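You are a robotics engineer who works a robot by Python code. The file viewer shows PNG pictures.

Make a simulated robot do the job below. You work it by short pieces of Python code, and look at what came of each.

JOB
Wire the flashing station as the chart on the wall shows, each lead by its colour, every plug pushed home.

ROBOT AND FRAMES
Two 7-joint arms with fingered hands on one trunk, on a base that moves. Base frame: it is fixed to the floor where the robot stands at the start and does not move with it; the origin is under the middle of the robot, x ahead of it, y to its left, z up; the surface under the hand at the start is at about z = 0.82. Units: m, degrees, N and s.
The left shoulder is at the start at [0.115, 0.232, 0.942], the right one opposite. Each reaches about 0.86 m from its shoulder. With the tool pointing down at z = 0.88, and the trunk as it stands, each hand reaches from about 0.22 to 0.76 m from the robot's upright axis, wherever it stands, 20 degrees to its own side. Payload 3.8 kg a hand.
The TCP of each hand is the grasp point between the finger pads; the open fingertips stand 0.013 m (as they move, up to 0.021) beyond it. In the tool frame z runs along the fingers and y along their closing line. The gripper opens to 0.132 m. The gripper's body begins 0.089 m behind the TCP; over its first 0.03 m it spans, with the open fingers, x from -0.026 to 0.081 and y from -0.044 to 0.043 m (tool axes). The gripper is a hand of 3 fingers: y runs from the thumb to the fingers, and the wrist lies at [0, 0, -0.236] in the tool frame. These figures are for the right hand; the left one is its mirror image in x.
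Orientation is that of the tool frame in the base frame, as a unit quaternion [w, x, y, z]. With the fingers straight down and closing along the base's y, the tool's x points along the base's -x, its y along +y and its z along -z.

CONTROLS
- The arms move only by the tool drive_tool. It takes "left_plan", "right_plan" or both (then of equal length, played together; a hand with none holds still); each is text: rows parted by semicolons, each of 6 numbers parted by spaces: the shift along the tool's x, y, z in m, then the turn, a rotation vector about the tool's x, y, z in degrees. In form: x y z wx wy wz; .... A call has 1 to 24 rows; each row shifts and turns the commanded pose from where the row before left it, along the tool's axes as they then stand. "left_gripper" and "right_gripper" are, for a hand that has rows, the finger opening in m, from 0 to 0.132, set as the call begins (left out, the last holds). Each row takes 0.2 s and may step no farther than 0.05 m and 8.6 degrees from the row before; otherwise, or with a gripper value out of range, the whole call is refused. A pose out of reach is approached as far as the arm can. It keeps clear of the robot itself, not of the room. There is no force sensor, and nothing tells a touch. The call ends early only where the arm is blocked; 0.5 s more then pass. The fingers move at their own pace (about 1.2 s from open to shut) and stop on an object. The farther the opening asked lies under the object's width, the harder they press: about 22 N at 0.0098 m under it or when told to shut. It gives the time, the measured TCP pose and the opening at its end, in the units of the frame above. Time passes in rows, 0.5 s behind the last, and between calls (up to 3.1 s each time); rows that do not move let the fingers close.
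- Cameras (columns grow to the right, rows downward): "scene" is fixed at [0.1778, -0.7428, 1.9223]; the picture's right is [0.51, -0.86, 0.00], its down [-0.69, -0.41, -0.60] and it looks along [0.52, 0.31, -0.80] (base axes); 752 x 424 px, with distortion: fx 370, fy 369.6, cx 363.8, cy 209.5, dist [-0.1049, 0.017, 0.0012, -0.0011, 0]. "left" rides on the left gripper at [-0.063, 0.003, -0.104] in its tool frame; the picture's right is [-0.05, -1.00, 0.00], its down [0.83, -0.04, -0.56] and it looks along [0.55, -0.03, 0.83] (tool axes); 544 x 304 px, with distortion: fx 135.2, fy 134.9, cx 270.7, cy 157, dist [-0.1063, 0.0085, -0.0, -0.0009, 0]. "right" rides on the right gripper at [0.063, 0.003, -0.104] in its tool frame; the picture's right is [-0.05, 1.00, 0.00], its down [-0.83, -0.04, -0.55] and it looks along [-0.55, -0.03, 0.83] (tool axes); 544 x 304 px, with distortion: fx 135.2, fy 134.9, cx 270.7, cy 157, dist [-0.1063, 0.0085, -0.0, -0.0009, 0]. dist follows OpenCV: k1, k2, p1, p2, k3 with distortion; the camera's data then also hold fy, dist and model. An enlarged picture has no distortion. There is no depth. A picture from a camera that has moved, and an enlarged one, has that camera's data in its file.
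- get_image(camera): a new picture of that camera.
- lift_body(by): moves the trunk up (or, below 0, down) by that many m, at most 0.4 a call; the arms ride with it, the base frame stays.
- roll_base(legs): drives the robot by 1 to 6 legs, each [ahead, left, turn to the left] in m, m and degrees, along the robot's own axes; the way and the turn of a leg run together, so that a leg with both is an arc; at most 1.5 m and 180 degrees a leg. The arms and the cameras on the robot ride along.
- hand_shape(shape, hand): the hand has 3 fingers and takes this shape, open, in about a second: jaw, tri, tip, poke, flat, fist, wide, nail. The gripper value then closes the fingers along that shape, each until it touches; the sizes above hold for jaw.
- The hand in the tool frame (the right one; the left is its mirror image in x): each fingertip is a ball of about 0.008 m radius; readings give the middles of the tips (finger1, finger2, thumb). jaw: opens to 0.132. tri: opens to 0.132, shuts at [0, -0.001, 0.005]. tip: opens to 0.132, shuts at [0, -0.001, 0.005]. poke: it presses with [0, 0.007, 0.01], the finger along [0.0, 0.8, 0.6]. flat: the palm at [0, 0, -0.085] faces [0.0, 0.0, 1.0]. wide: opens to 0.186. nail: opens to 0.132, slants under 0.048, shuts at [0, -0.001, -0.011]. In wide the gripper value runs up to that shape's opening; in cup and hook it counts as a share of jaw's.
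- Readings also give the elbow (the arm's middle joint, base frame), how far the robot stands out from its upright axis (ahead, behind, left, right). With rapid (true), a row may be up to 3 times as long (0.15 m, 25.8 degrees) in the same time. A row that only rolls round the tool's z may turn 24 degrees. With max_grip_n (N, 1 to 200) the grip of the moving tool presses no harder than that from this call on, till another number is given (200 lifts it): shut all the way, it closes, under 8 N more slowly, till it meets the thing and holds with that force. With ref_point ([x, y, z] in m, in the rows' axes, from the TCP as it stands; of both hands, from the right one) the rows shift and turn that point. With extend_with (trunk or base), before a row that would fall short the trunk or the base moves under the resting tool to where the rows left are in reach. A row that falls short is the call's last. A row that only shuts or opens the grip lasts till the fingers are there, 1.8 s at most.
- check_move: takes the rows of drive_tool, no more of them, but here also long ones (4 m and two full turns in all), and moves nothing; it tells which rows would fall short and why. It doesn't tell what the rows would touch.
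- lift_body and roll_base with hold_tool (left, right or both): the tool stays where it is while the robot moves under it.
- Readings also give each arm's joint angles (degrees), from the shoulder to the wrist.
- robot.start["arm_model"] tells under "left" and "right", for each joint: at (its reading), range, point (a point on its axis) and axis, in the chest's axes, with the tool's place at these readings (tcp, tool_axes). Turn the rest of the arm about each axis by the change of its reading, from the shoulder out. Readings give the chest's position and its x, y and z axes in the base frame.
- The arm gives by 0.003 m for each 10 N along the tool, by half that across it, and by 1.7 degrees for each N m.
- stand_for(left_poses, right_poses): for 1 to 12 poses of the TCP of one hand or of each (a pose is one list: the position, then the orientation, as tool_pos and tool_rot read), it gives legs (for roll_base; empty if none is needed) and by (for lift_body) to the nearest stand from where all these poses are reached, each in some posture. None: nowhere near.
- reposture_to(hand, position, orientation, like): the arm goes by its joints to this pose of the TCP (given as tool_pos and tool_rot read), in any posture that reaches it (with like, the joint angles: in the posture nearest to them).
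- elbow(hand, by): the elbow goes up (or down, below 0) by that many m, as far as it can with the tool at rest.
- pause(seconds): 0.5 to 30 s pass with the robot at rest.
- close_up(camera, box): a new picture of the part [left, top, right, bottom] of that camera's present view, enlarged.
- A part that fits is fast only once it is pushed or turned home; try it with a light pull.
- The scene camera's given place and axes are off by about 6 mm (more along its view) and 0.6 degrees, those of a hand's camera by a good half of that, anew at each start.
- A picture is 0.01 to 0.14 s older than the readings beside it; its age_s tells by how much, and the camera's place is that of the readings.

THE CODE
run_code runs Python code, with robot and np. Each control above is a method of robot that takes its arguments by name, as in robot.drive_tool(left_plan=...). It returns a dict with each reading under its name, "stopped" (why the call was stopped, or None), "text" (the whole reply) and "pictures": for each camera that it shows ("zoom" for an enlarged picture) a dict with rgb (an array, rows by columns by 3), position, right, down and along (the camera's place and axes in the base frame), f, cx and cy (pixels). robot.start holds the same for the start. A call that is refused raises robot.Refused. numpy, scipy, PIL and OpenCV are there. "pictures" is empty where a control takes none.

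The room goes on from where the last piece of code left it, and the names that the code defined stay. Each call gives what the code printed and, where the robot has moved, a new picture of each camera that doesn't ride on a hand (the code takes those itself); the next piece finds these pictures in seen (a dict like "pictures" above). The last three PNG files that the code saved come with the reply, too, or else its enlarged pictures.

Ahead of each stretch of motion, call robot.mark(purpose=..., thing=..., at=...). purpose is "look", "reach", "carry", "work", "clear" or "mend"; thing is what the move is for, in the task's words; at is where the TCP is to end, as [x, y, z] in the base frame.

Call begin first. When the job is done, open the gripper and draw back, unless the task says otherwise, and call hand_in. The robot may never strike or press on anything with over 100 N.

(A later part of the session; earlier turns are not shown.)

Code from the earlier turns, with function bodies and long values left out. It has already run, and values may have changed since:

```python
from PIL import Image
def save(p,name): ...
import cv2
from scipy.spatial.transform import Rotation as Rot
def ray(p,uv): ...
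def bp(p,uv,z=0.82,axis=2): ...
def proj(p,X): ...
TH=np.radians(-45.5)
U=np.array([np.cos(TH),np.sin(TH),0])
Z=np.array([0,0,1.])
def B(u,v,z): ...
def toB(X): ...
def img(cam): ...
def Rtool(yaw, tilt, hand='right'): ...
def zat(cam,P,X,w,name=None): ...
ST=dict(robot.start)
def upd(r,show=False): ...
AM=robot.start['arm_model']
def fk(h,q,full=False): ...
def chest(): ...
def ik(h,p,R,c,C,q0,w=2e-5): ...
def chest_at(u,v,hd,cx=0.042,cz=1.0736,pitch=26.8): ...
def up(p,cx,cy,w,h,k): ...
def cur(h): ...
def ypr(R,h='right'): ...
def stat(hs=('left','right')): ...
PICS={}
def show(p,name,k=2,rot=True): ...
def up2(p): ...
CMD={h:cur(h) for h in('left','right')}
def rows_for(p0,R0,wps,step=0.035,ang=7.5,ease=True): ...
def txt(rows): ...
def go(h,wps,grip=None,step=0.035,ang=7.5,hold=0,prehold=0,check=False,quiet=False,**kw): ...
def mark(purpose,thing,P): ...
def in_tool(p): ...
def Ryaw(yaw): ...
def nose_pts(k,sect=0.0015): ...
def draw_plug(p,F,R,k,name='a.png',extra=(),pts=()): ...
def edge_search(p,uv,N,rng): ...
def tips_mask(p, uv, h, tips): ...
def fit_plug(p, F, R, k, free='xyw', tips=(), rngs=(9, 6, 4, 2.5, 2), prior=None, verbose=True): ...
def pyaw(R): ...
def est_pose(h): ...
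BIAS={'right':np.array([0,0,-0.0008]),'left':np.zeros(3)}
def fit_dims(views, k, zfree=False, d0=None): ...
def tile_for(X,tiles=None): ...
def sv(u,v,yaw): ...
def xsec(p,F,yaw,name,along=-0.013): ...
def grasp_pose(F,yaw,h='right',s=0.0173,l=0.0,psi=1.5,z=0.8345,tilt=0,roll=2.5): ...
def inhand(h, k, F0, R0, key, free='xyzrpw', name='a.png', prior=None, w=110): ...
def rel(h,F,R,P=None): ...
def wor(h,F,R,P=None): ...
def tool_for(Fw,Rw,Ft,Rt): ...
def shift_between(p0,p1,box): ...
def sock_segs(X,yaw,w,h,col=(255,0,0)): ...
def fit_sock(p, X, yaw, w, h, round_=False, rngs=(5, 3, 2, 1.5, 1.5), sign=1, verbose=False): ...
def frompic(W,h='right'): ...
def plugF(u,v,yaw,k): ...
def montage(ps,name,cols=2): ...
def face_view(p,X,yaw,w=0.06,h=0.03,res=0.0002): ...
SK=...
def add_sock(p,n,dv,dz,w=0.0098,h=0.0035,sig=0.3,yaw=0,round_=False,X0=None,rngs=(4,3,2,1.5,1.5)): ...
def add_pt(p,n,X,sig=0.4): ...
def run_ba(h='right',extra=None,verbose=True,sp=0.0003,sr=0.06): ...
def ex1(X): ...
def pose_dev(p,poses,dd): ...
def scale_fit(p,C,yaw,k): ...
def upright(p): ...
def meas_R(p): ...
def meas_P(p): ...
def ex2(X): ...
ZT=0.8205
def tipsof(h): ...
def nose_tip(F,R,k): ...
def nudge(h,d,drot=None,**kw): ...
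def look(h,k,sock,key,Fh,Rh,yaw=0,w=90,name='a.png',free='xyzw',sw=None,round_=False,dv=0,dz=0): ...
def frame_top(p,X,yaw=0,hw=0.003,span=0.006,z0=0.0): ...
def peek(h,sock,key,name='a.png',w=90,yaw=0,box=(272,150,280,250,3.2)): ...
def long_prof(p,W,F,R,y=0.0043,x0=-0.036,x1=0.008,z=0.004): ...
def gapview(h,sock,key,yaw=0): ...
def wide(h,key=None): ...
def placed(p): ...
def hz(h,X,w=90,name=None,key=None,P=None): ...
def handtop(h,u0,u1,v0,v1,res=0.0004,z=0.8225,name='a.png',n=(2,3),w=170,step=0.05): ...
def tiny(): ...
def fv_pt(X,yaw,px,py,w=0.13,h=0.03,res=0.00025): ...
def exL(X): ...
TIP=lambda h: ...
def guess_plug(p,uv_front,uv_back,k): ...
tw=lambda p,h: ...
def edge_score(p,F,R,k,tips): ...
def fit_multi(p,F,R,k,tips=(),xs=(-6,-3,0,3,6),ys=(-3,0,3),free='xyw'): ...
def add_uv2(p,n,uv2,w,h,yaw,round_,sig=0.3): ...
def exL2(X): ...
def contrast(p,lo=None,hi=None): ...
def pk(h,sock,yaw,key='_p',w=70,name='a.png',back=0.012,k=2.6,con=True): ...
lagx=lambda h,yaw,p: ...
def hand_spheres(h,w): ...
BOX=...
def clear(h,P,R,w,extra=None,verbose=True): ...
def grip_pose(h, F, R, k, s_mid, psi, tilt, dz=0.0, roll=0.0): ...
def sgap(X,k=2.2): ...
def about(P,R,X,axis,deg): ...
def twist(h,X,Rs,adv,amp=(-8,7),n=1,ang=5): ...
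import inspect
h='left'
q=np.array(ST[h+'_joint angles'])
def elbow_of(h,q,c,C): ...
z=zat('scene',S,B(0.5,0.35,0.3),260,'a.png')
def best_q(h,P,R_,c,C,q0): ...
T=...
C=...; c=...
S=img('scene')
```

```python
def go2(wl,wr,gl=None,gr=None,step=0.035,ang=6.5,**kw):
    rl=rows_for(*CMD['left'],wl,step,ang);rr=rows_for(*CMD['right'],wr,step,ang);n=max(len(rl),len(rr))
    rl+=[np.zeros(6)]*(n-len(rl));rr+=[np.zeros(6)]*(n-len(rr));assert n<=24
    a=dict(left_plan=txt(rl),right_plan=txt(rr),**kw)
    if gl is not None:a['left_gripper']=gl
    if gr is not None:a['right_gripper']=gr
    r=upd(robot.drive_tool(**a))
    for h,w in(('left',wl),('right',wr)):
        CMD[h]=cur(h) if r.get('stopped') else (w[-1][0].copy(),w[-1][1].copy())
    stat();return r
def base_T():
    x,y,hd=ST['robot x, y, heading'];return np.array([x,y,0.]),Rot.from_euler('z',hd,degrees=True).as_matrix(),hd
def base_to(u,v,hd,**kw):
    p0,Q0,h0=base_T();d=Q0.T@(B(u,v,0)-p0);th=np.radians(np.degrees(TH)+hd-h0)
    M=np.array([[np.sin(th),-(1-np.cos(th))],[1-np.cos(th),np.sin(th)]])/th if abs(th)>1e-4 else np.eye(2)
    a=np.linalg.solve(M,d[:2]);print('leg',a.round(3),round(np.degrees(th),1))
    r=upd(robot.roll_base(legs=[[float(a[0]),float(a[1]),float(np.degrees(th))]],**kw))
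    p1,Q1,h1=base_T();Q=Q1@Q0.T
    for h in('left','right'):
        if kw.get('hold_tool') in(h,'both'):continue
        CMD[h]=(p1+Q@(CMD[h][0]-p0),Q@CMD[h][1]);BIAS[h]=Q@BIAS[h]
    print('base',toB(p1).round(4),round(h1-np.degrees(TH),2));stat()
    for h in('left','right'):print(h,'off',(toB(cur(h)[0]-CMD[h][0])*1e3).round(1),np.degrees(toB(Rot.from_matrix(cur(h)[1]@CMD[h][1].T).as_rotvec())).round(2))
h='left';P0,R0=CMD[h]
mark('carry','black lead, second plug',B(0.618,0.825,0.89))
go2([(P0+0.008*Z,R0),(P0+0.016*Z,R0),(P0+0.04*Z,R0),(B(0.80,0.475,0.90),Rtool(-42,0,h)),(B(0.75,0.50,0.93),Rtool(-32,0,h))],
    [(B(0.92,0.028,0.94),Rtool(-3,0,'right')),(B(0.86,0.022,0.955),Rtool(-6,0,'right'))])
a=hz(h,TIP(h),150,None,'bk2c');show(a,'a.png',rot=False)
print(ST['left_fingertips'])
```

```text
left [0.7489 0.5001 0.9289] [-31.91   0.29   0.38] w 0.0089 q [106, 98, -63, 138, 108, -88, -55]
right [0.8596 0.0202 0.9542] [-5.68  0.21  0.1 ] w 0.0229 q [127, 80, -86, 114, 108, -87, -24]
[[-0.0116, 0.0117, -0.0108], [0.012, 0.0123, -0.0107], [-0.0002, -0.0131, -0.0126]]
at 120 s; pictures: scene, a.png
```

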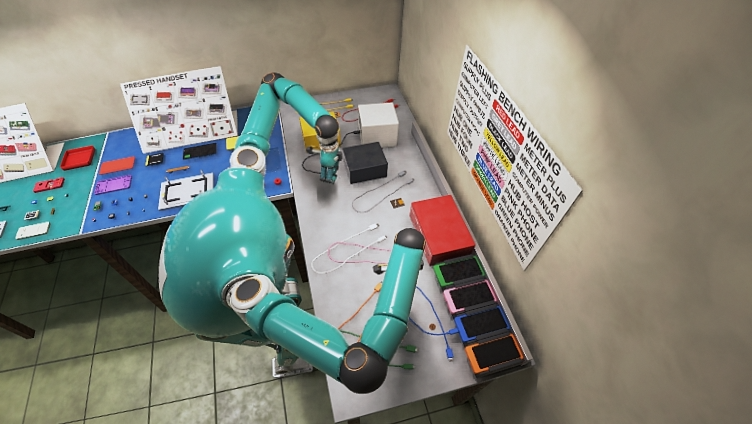

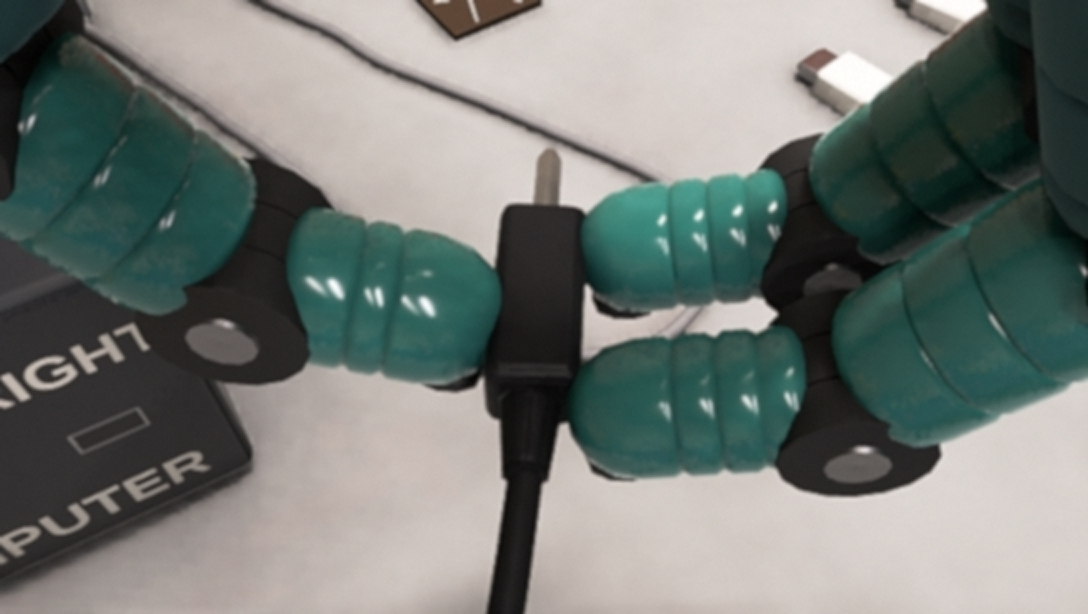

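```python
base_to(0.405,0.29,9)
h='left'
w=wide(h);show(w,'a.png',rot=False)
wps=[(B(0.66,0.71,0.935),Rtool(-10,0,h)),(B(0.618,0.79,0.915),Rtool(0,0,h)),(B(0.618,0.82,0.89),Rtool(0,0,h))]
go(h,wps,step=0.04,ang=6.5,check=True)
```

```text
leg [0.014 0.049] 9.3
base [0.41   0.2872 0.    ] 8.9
left [0.713  0.6025 0.9291] [-22.74   0.09   0.06] w 0.0089 q [105, 98, -63, 138, 108, -88, -55]
right [0.8966 0.1464 0.9532] [3.56 0.07 0.15] w 0.0229 q [127, 80, -86, 114, 108, -87, -24]
left off [-5.7  2.2 -0.9] [ 0.02 -0.11  0.06]
right off [-7.1  0.3 -1.8] [ 0.15 -0.06  0.36]
8 every row is in reach
left fingertips at the last pose, as now bent (base frame): [[0.999, 0.139, 0.899], [1.016, 0.122, 0.899], [1.025, 0.148, 0.901]]
at 121 s; pictures: scene, a.png
```

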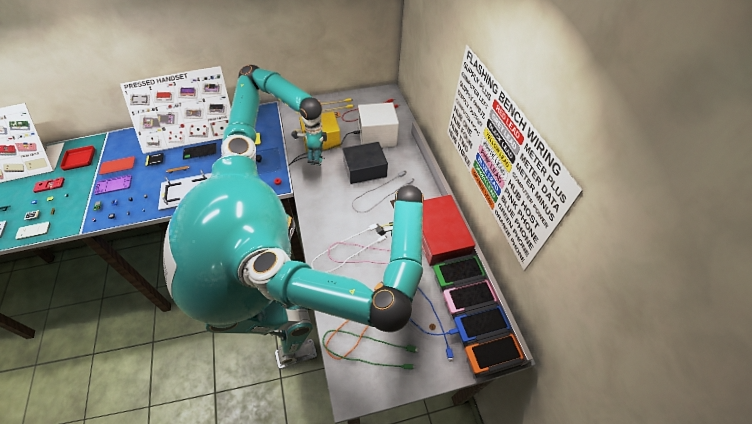

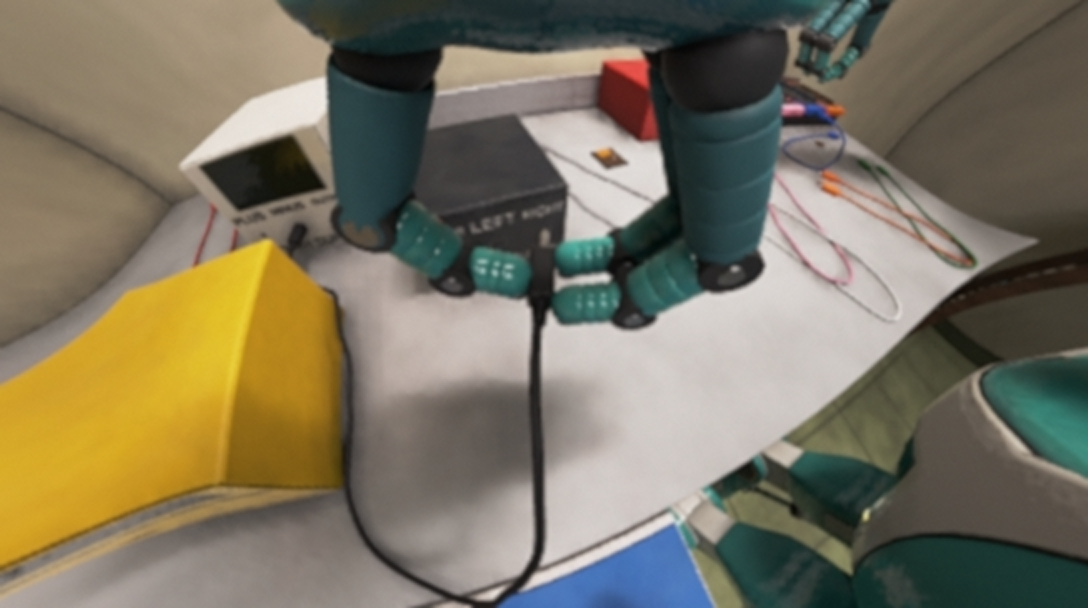

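```python
d=0.5*sum((cur(hh)[0]-est_pose(hh)[0]) for hh in('left','right'));d[2]=0;print(toB(d))
for hh in('left','right'):CMD[hh]=(CMD[hh][0]+d,CMD[hh][1])
h='left'
wps=[(B(0.665,0.70,0.935),Rtool(-10,0,h)),(B(0.622,0.78,0.915),Rtool(-2,0,h)),(B(0.618,0.815,0.885),Rtool(0,0,h))]
mark('carry','black lead, second plug',wps[-1][0])
go(h,wps,step=0.04,ang=6.5)
w=wide(h,'mw');show(w,'a.png',rot=False)
a=hz(h,B(0.677,0.83,0.865),200,None,'m0');show(a,'b.png',rot=False)
```

```text
[-0.00688102  0.00133126  0.        ]
left [0.6198 0.8154 0.885 ] [-0.4   0.19 -0.17] w 0.0088 q [95, 135, -83, 127, 106, -71, -86]
   off cmd mm [1.8 0.4 0. ] deg [-0.17 -0.19 -0.4 ]
at 124 s; pictures: scene, a.png, b.png
```

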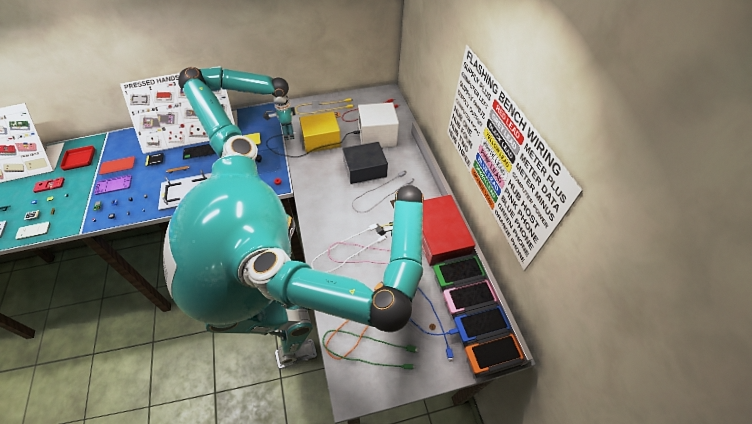

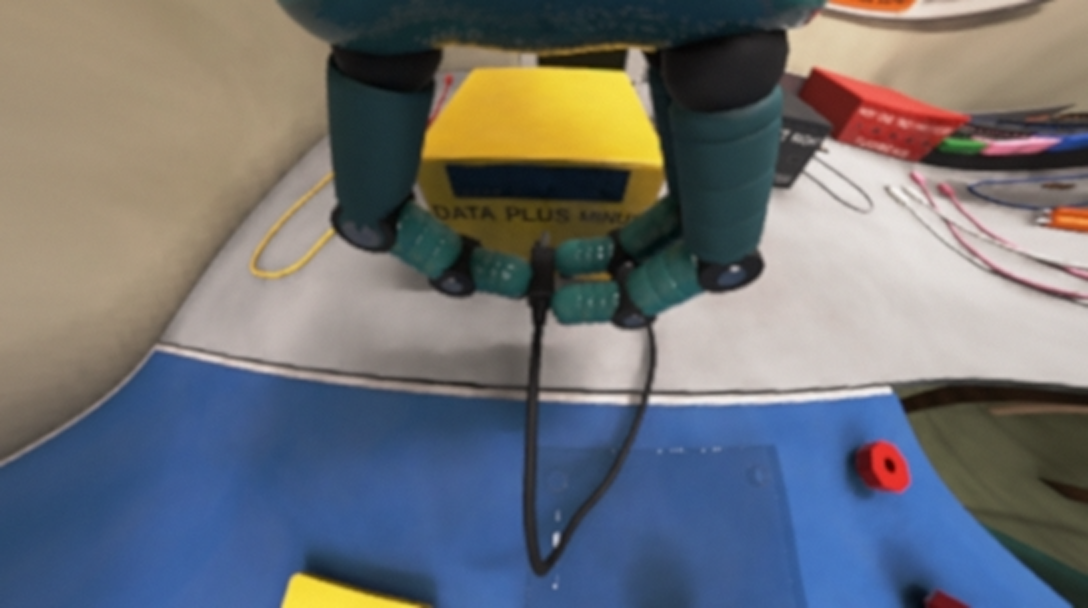

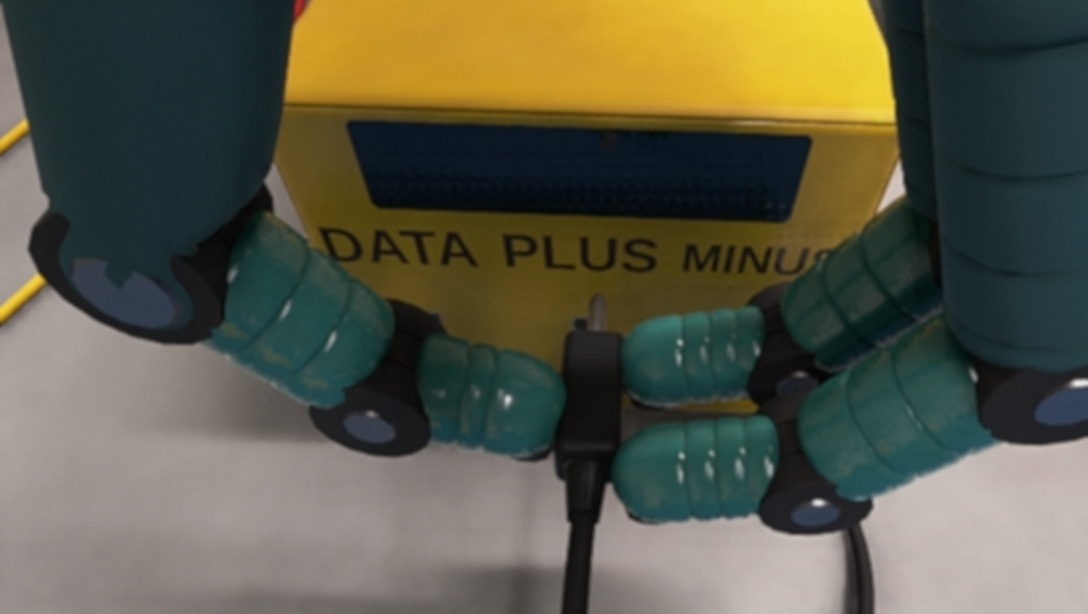

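```python
W=placed(up2(PICS['m0']))
for px in[(288,103),(590,114),(890,126)]:print('top',toB(bp(W,px,0.9115)).round(4))
for px in[(632,408),(750,414)]:print('bot',toB(bp(W,px,ZT)).round(4))
S=img('scene');zm=zat('scene',S,B(0.75,0.83,0.87),70,'b.png')
a=hz(h,TIP(h),110,None,'m1')
Fh0=np.array([0.0165,-0.0005,-0.009]);Rh0=np.stack([[1,0,0],[0,-1,0],[0,0,-1]],1).astype(float)
Fh,Rh=fit_multi(in_tool(a),Fh0,Rh0,'N',tips=tipsof(h),xs=(-3,0,3),ys=(0,),free='xyzw')
print(Fh*1e3,Rot.from_matrix(Rh0.T@Rh).as_rotvec(degrees=True))
draw_plug(up2(in_tool(a)),Fh,Rh,'N','a.png')
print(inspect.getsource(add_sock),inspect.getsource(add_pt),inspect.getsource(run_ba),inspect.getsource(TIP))
```

```text
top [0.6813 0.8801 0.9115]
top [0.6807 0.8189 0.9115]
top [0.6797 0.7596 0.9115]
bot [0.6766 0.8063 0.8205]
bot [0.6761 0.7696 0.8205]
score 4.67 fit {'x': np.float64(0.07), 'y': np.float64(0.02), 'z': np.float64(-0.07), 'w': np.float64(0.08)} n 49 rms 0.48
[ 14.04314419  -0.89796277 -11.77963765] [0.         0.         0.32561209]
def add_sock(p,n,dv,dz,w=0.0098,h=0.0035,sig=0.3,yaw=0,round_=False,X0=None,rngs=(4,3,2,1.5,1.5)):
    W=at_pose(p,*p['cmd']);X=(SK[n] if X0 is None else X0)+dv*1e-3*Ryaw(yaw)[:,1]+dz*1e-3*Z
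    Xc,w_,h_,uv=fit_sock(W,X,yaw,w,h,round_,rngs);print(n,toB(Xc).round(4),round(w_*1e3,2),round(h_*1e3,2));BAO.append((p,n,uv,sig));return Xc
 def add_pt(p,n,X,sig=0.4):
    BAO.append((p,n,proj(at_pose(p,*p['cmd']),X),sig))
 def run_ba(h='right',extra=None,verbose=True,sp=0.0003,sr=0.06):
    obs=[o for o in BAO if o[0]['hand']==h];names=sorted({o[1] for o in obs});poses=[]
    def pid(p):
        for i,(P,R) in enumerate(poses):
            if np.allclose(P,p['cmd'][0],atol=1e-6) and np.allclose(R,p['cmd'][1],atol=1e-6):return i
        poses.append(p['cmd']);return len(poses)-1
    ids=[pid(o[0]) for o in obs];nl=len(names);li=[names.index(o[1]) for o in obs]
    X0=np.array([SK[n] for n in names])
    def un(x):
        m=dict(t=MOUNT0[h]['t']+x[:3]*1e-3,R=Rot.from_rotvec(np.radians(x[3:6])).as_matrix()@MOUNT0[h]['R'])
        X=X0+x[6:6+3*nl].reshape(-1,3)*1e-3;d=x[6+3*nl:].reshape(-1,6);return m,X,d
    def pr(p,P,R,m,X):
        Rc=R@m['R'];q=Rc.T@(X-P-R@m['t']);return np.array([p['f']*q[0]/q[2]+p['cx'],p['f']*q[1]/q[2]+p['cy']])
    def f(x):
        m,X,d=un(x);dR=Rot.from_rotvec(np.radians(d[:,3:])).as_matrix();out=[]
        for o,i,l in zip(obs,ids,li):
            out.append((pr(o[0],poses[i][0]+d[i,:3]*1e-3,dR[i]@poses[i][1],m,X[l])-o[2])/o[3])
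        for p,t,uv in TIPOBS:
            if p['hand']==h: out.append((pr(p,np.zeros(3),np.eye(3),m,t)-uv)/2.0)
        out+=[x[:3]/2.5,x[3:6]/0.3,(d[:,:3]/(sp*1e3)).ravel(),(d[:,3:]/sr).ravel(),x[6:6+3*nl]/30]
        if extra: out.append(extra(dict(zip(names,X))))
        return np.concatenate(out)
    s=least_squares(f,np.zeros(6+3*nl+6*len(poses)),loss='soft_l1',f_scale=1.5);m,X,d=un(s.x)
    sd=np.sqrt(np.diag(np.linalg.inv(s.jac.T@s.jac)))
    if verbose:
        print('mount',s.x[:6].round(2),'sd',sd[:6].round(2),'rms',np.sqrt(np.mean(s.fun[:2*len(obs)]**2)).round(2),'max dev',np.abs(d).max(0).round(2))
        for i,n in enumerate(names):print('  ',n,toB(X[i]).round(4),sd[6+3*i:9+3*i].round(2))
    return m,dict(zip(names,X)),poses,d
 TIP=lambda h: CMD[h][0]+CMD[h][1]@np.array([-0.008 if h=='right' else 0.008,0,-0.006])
at 124 s; pictures: b.png, a.png
```

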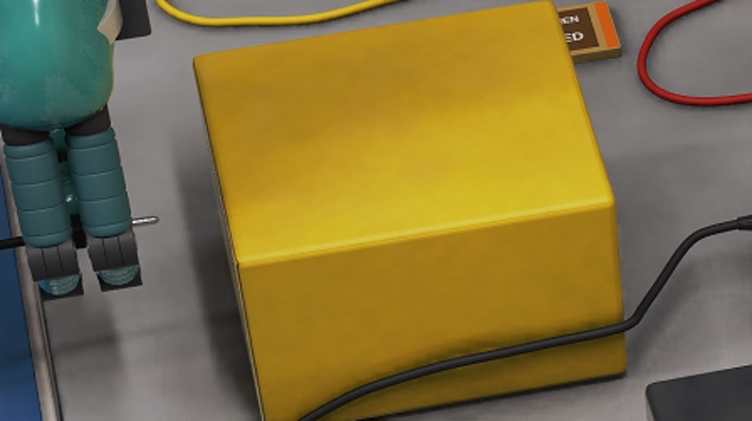

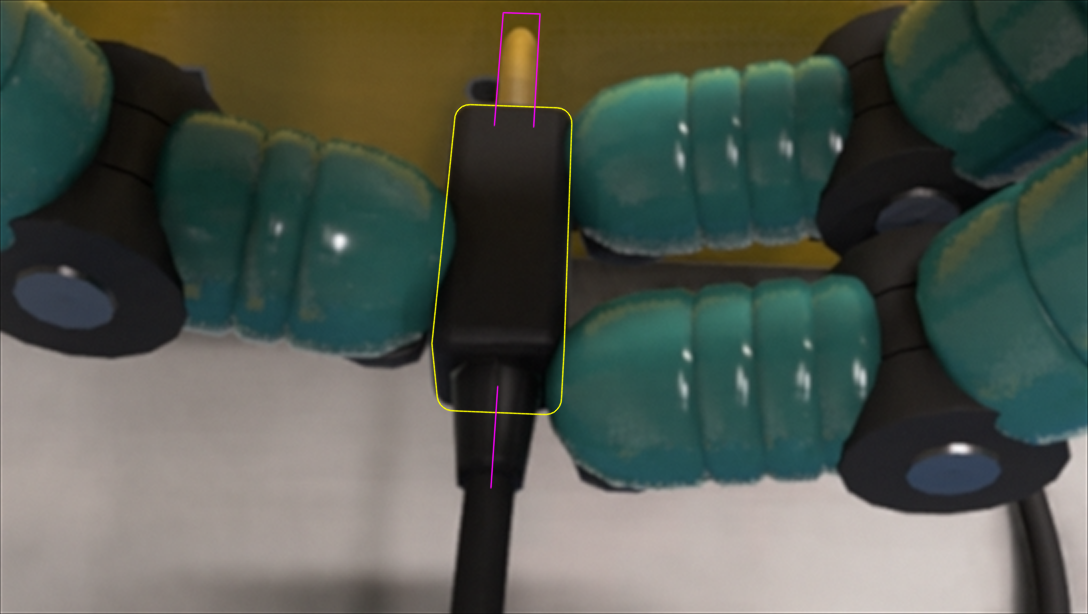

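```python
zs=zat('scene',img('scene'),TIP(h),28)
P_,R_=a['cmd']
tp=[P_+R_@np.array(t) for t in ST['left_fingertips']]
Fw,Rw=wor(h,Fh,Rh,a['cmd'])
im=np.asarray(zs['rgb']).astype(np.uint8).copy()
for t in tp:
    c=proj(zs,t);cv2.circle(im,tuple(int(x) for x in c),int(0.008*zs['f']/np.linalg.norm(t-zs['position'])),(255,255,0),1)
for t in (Fw,nose_tip(Fw,Rw,'N'),Fw-0.026*Rw[:,0],Fw-0.06*Rw[:,0]):
    cv2.drawMarker(im,tuple(int(x) for x in proj(zs,t)),(255,0,255),cv2.MARKER_CROSS,10,1)
Image.fromarray(cv2.resize(im,None,fx=1.6,fy=1.6,interpolation=cv2.INTER_CUBIC)).save('a.png')
print(ST['left_fingertips'])
```

```text
[[-0.0116, 0.0117, -0.0108], [0.012, 0.0123, -0.0107], [-0.0002, -0.0131, -0.0126]]
at 124 s; pictures: a.png
```

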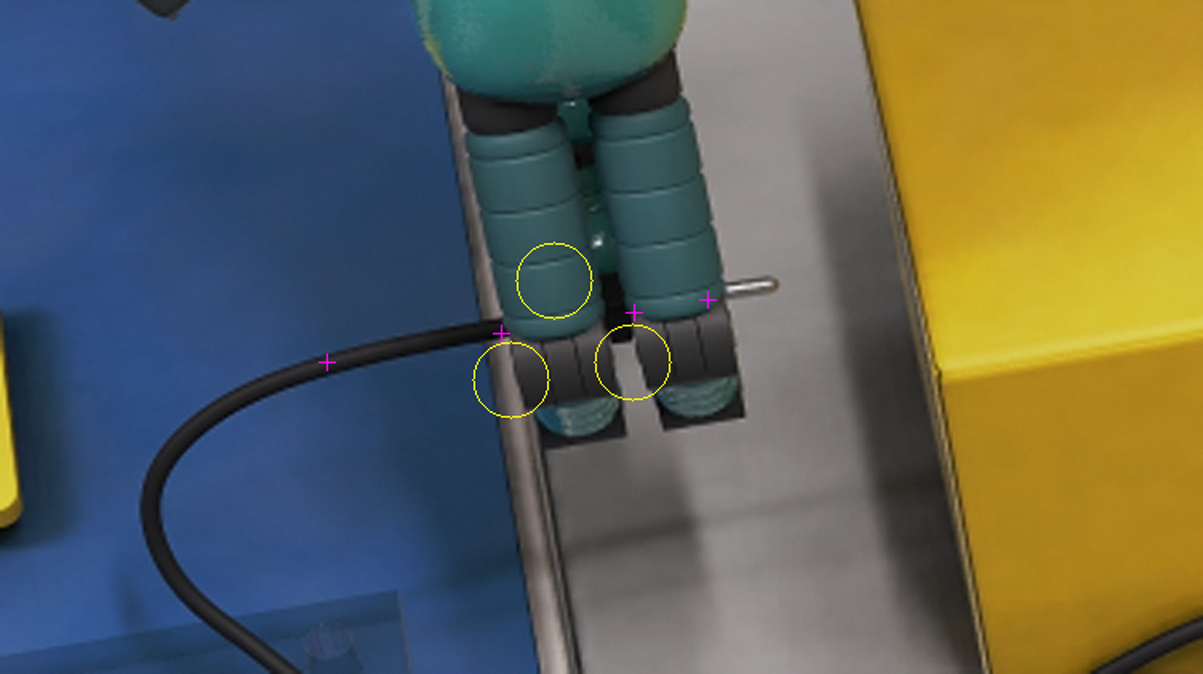

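```python
im=cv2.resize(np.asarray(zs['rgb']).astype(np.uint8),None,fx=1.6,fy=1.6,interpolation=cv2.INTER_CUBIC)
def pz(X): return (proj(zs,X)+0.5)*1.6-0.5
for x in(-0.012,0.012):
    for (y,z_) in((0.0487,-0.049),(0.0328,-0.0195),(0.037,-0.092)):
        c=pz(P_+R_@np.array([x,y,z_]));print(x,y,c.round(0));cv2.drawMarker(im,tuple(int(t) for t in c),(255,255,0),cv2.MARKER_CROSS,12,1)
Image.fromarray(im).save('a.png')
A=up2(in_tool(a));o=A['position'];dr=ray(A,(520,28));print(o,dr)
for zt in(-0.008,-0.010,-0.012,-0.014):
    X=o+dr*(zt-o[2])/dr[2];print((X*1e3).round(1),pz(P_+R_@X).round(0))
```

```text
-0.012 0.0487 [493. 355.]
-0.012 0.0328 [512. 418.]
-0.012 0.037 [445. 136.]
0.012 0.0487 [621. 335.]
0.012 0.0328 [637. 398.]
0.012 0.037 [575. 116.]
[-0.06568244  0.00377904 -0.09966071] (array([-0.06568244,  0.00377904, -0.09966071]), array([ 0.73009071, -0.0376923 ,  0.68230994]))
Traceback (most recent call last):
  File "code112", line 9, in <module>
    X=o+dr*(zt-o[2])/dr[2];print((X*1e3).round(1),pz(P_+R_@X).round(0))
        ~~^^~~~~~~~~
TypeError: can't multiply sequence by non-int of type 'numpy.float64'
at 124 s; pictures: a.png
```

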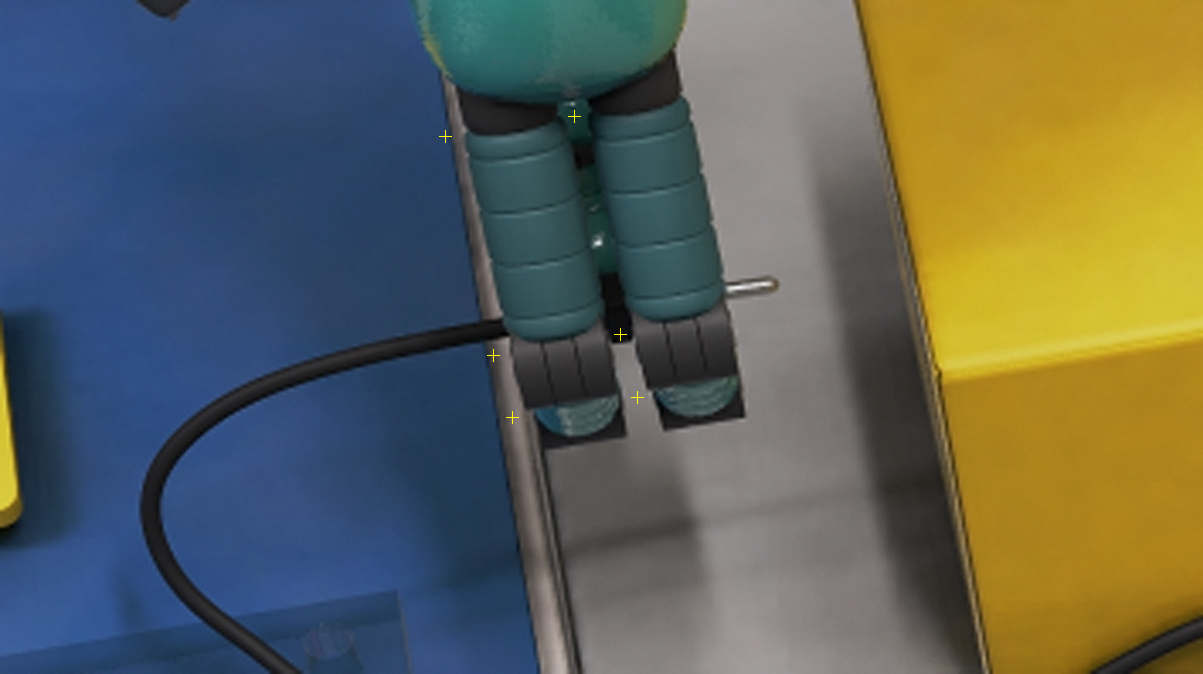

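```python
def on_face(W,uv,X0,yaw):
    o,d=ray(W,uv);n=Ryaw(yaw)[:,0];return o+d*((X0-o)@n)/(d@n)
YM=-0.76
W1=placed(up2(PICS['m1']));XP=on_face(W1,(483,91),B(0.6775,0.82,0.86),YM);print('PLUS',toB(XP))
W0=placed(up2(PICS['m0']))
for n,px in(('DATA',(396,247)),('PLUS',(579,254)),('MINUS',(762,262)),('dispL',(349,122)),('dispR',(810,138))):print(n,toB(on_face(W0,px,XP,YM)).round(4))
Rm=Ryaw(YM)
SK['mP']=XP;SK['mM']=XP-0.042*Rm[:,1];SK['mD']=XP+0.042*Rm[:,1]
BOX['meter']=(XP*np.array([1,1,0]),YM,0.15,0.131,0.914)
Fh=np.array([0.0152,-0.0009,-0.0105]);
Pt,Rt=tool_for(SK['mM']-(0.0145+0.012)*Rm[:,0],Rm,Fh,Rh);print(toB(Pt),ypr(Rt,h));clear(h,Pt,Rt,0.009)
go(h,[(Pt-BIAS[h],Rt)],step=0.025,check=True)
```

```text
PLUS [0.67752743 0.82206815 0.85591633]
DATA [0.6781 0.8658 0.8788]
PLUS [0.6775 0.8216 0.8791]
MINUS [0.6769 0.7782 0.8791]
dispL [0.6781 0.8674 0.9097]
dispR [0.6769 0.7753 0.9101]
[0.63525835 0.77981149 0.84541633] [-1.08561209  0.         -0.        ]
{}
3 every row is in reach
left fingertips at the last pose, as now bent (base frame): [[0.985, 0.094, 0.856], [1.002, 0.076, 0.856], [1.012, 0.102, 0.858]]
at 124 s; pictures: scene
```

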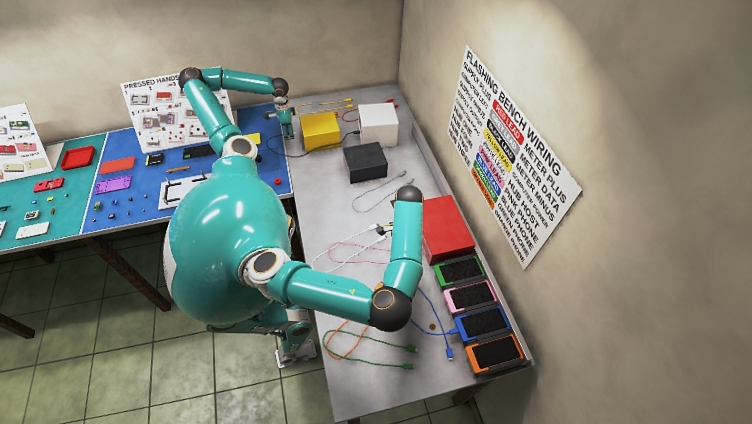

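```python
XP=on_face(W1,(483,91),B(0.6745,0.82,0.86),YM);print(toB(XP))
SK['mP']=XP;SK['mM']=XP-0.044*Rm[:,1];SK['mD']=XP+0.044*Rm[:,1]
Pt,Rt=tool_for(SK['mM']-(0.0145+0.013)*Rm[:,0],Rm,Fh,Rh)
mark('carry','black lead to METER MINUS',Pt)
go(h,[(Pt-BIAS[h],Rt)],step=0.025)
a=hz(h,SK['mM']-0.012*U,110,None,'m2');show(a,'a.png',rot=False)
b=hz(h,SK['mP'],230,None,'m3');show(b,'b.png',rot=False)
```

```text
[0.67452408 0.82181521 0.85898013]
left [0.6328 0.7764 0.8475] [-1.02  0.   -0.  ] w 0.0088 q [92, 130, -84, 133, 100, -65, -76]
   off cmd mm [ 2.6 -1.3 -2.5] deg [0.   0.   0.07]
at 125 s; pictures: scene, a.png, b.png
```

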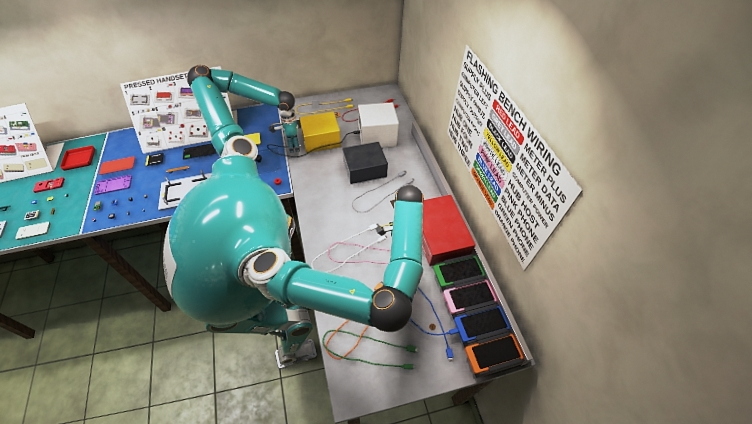

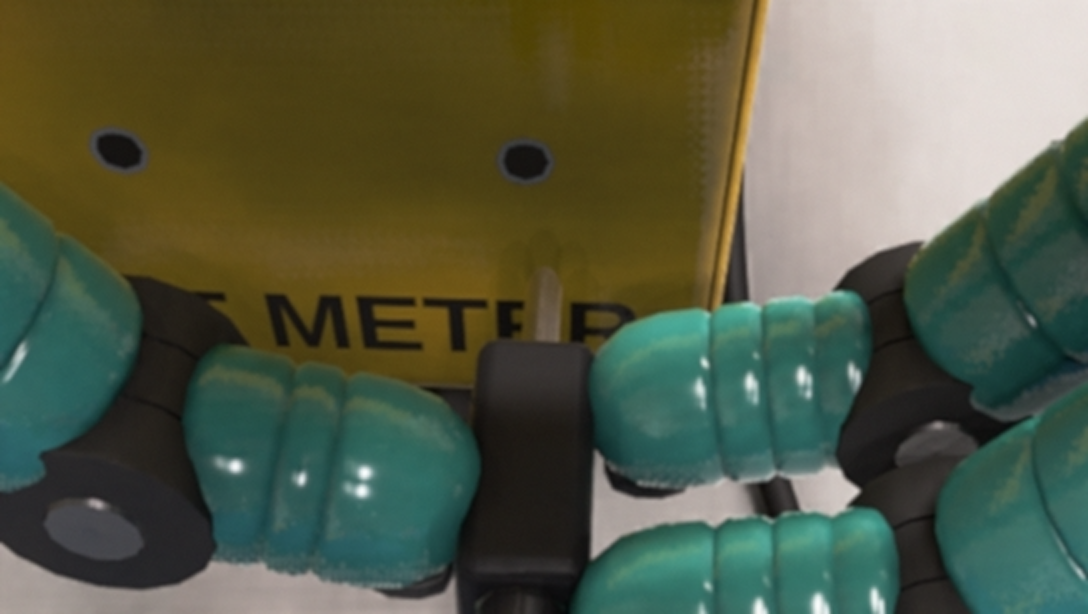

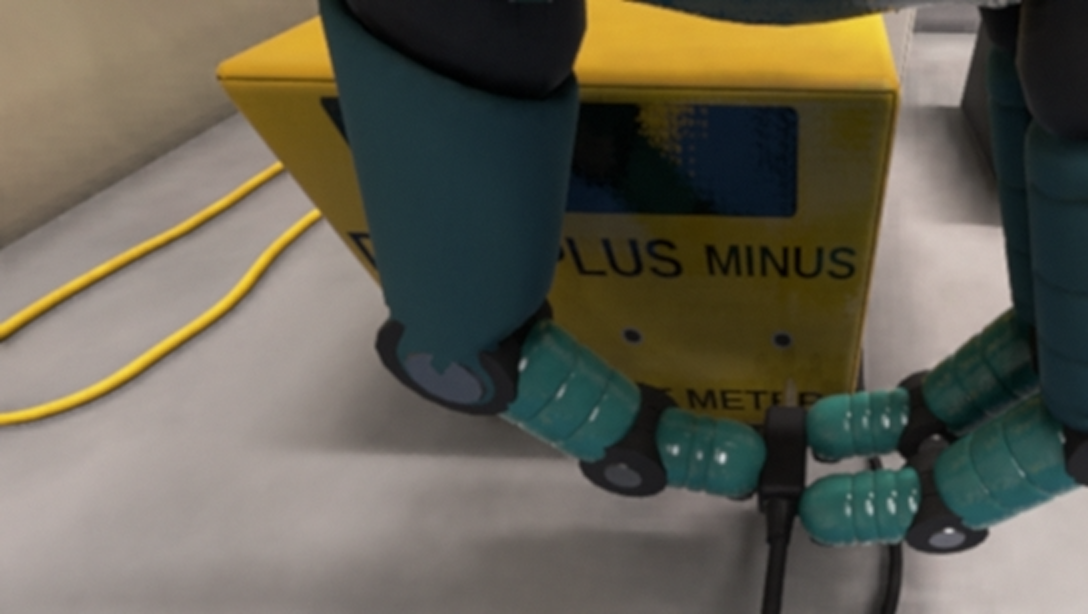

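```python
W2=placed(up2(PICS['m2']))
def tri2(obs):
    A=np.zeros((3,3));b=np.zeros(3)
    for W,uv in obs:
        o,d=ray(W,uv);d=d/np.linalg.norm(d);M=np.eye(3)-np.outer(d,d);A+=M;b+=M@o
    X=np.linalg.solve(A,b);return X,[np.round(proj(W,X)-uv,1) for W,uv in obs]
X,r=tri2([(W1,(483,91)),(W2,(119,150))]);print(toB(X),r)
W3=placed(up2(PICS['m3']))
X2,r=tri2([(W0,(810,138)),(W3,(797,107))]);print(toB(X2),r)
print('m1 meas-cmd',toB(meas_P(PICS['m1'])-PICS['m1']['cmd'][0]),toB(meas_P(PICS['m0'])-PICS['m0']['cmd'][0]),'m2',toB(meas_P(PICS['m2'])-PICS['m2']['cmd'][0]))
for uu in(0.673,0.675,0.677):
    X0=B(uu,0.82,0.86);a_=on_face(W2,(119,150),X0,YM);b_=on_face(W2,(525,160),X0,YM);print(uu,toB(a_).round(4),toB(b_).round(4),np.linalg.norm(a_-b_).round(4), toB(on_face(W2,(450,386),X0,YM)).round(4))
```

```text
[0.67070793 0.82136592 0.86325463] [array([ 0.9, -2.1]), array([-1. ,  2.7])]
[0.66920426 0.77726825 0.91506251] [array([ 2., -2.]), array([-1.7,  2.5])]
m1 meas-cmd [0.00137723 0.00104984 0.00120574] [0.00137723 0.00104984 0.00120574] m2 [ 0.00189355 -0.00168814 -0.00121046]
0.673 [0.673  0.8222 0.8617] [0.6725 0.7805 0.8622] 0.0417 [0.6726 0.7902 0.8274]
0.675 [0.675  0.8231 0.8601] [0.6745 0.7806 0.8606] 0.0425 [0.6746 0.7905 0.8252]
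0.677 [0.6771 0.8239 0.8585] [0.6765 0.7807 0.859 ] 0.0433 [0.6766 0.7907 0.8229]
at 125 s; pictures: none, as the robot has not moved
```

```python
zs=zat('scene',img('scene'),SK['mM']-0.008*U,24)
im=cv2.resize(np.asarray(zs['rgb']).astype(np.uint8),None,fx=1.6,fy=1.6,interpolation=cv2.INTER_CUBIC)
a=PICS['m2'];Fh,Rh=fit_plug(in_tool(a),Fh,Rh,'N','xyw',tips=tipsof(h));print(Fh*1e3)
Fw,Rw=wor(h,Fh,Rh,a['cmd']);tipw=nose_tip(Fw,Rw,'N');print(toB(tipw),pz(tipw))
for uu in(0.673,0.677):
    print(uu,[pz(B(uu,0.76,zz)).round(0) for zz in(0.83,0.86,0.89)],pz(B(uu,0.781,0.86)).round(0))
Image.fromarray(im).save('a.png')
save(contrast(up(a,272,90,140,140,5)),'b.png')
```

```text
fit {'x': np.float64(-0.07), 'y': np.float64(0.15), 'w': np.float64(0.27)} n 51 rms 0.63
[ 15.12606985  -1.04577484 -10.5       ]
[0.66087657 0.77819027 0.85896599] [576.4918062  339.40541473]
0.673 [array([670., 498.]), array([650., 387.]), array([629., 273.])] [635. 316.]
0.677 [array([690., 495.]), array([670., 384.]), array([649., 270.])] [655. 313.]
at 125 s; pictures: a.png, b.png
```

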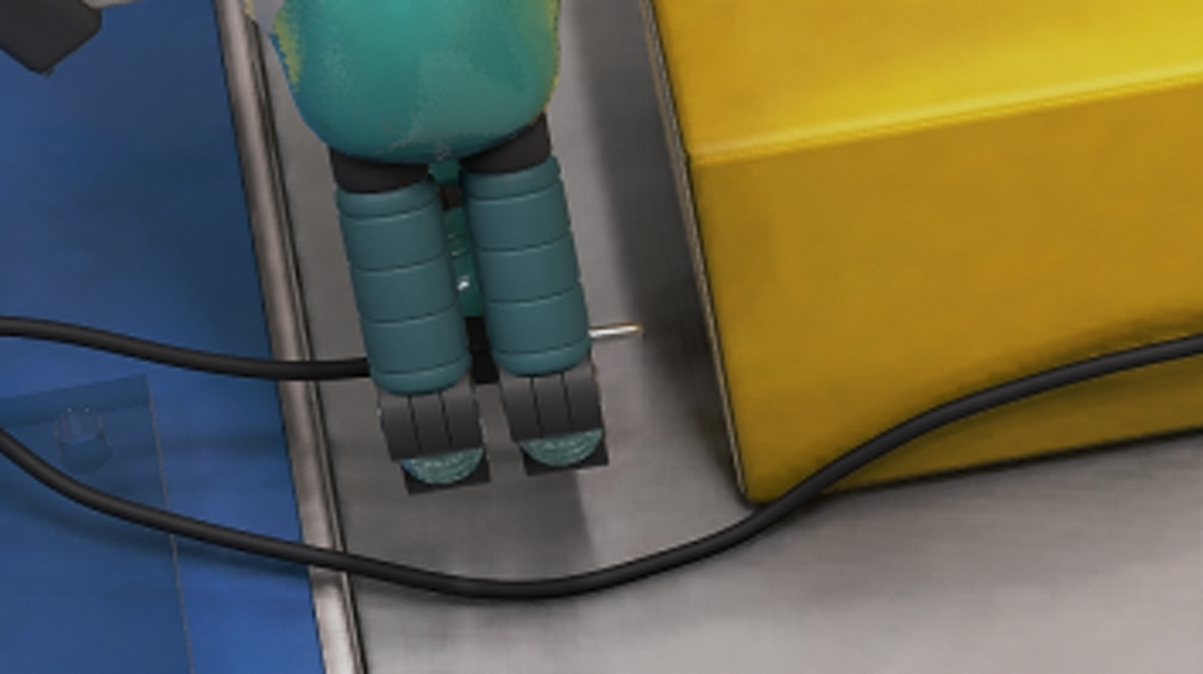

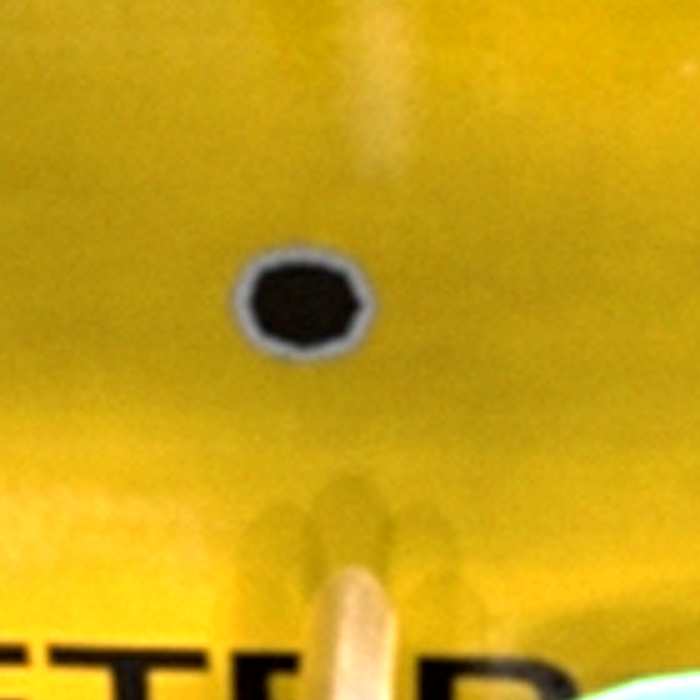

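```python
X0=B(0.6748,0.82,0.86);SK['mP']=on_face(W2,(119,150),X0,YM);SK['mM']=on_face(W2,(525,160),X0,YM);SK['mD']=SK['mP']+0.0423*Rm[:,1]
for n in('mP','mM','mD'):print(n,toB(SK[n]).round(4))
BOX['meter']=(SK['mP']*np.array([1,1,0]),YM,0.15,0.131,0.914)
e=Rm.T@(SK['mM']-tipw);print(e*1e3,pyaw(Rw))
nudge(h,Rm@np.array([e[0]-0.002,e[1],e[2]+0.0003]))
a=hz(h,SK['mM']-0.008*U,80,None,'m4');im1=contrast(up(a,272,140,160,160,4))
zs=zat('scene',img('scene'),SK['mM'],20);im2=up(zs,376,210,320,320,2)
montage([im1,im2],'a.png')
```

```text
mP [0.6748 0.823  0.8603]
mM [0.6743 0.7806 0.8607]
mD [0.6754 0.8653 0.8603]
[13.36763398  2.54326401  1.77425162] -0.5338772794264043
left [0.6442 0.7801 0.8503] [-1.02  0.15 -0.06] w 0.0088 q [92, 128, -83, 131, 101, -66, -76]
   off cmd mm [ 2.7  0.  -1.8] deg [-0.06 -0.15  0.07]
at 126 s; pictures: scene, a.png
```

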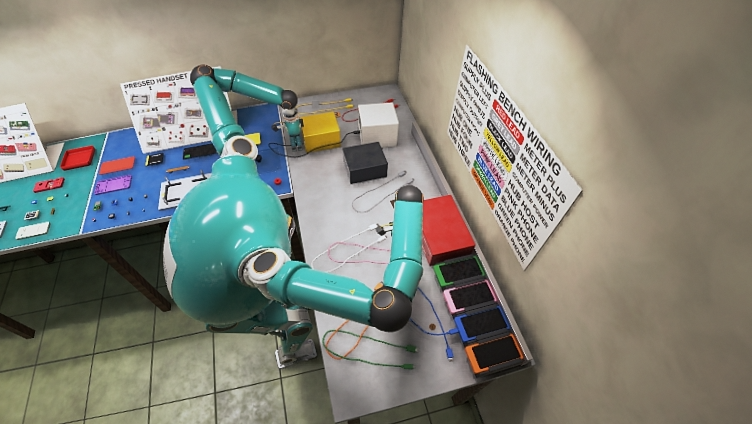

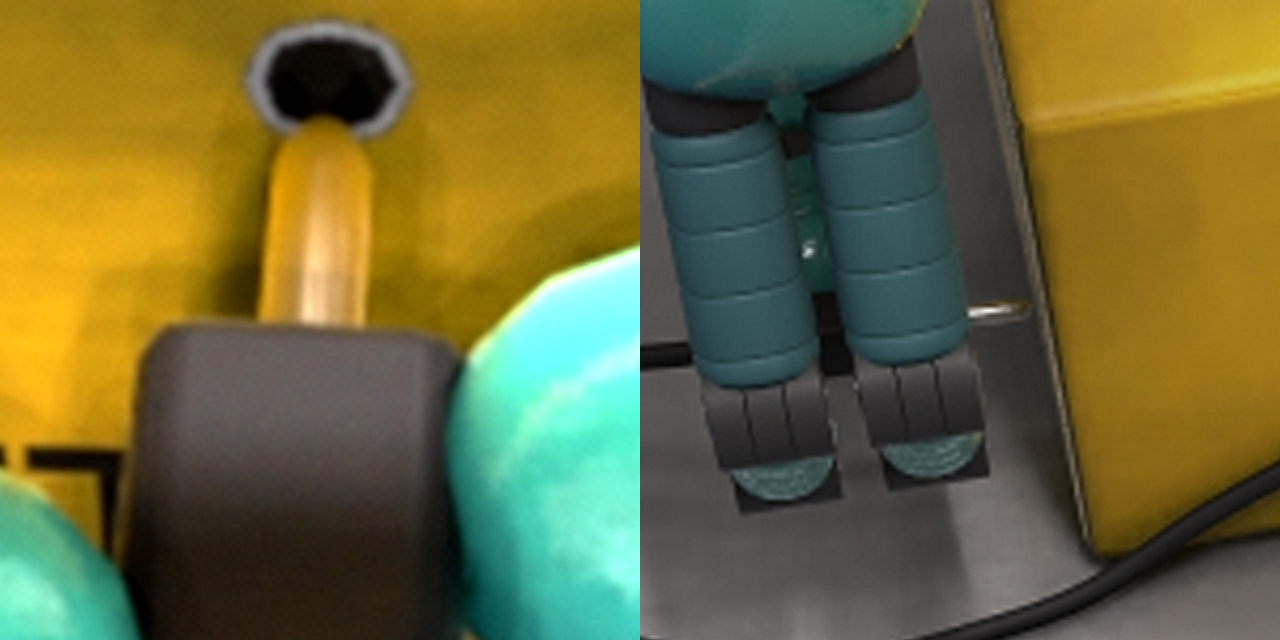

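```python
mark('work','push black plug into METER MINUS',CMD[h][0]+0.015*U)
P0,R0=CMD[h]
go(h,[(P0+0.0012*Z+0.0005*Rm[:,0],R0),(P0+0.0012*Z+0.006*Rm[:,0],R0)],step=0.003)
def both(h,sock,key='_b',w=80,back=0.008,yaw=0):
    a=hz(h,SK[sock]-back*U,w,None,key);im1=contrast(up(a,272,150,260,260,2.5))
    zs=zat('scene',img('scene'),SK[sock],24);im2=up(zs,376,210,325,325,2)
    montage([im1,im2],'a.png');print('lag',round(lagx(h,yaw,a)*1e3,1),(toB(meas_P(a)-a['cmd'][0])*1e3).round(1),np.round(np.array(ST[h+'_fingertips'])*1e3,1).tolist());return a
a=both(h,'mM')
```

```text
left [0.6493 0.78   0.8519] [-1.02  0.15 -0.06] w 0.0087 q [92, 127, -83, 130, 101, -67, -76]
   off cmd mm [ 1.7  0.  -1.4] deg [-0.06 -0.15  0.07]
lag -0.9 [1.  1.1 0. ] [[-12.1, 10.9, -10.6], [12.0, 12.3, -10.7], [-0.2, -13.1, -12.6]]
at 127 s; pictures: scene, a.png
```

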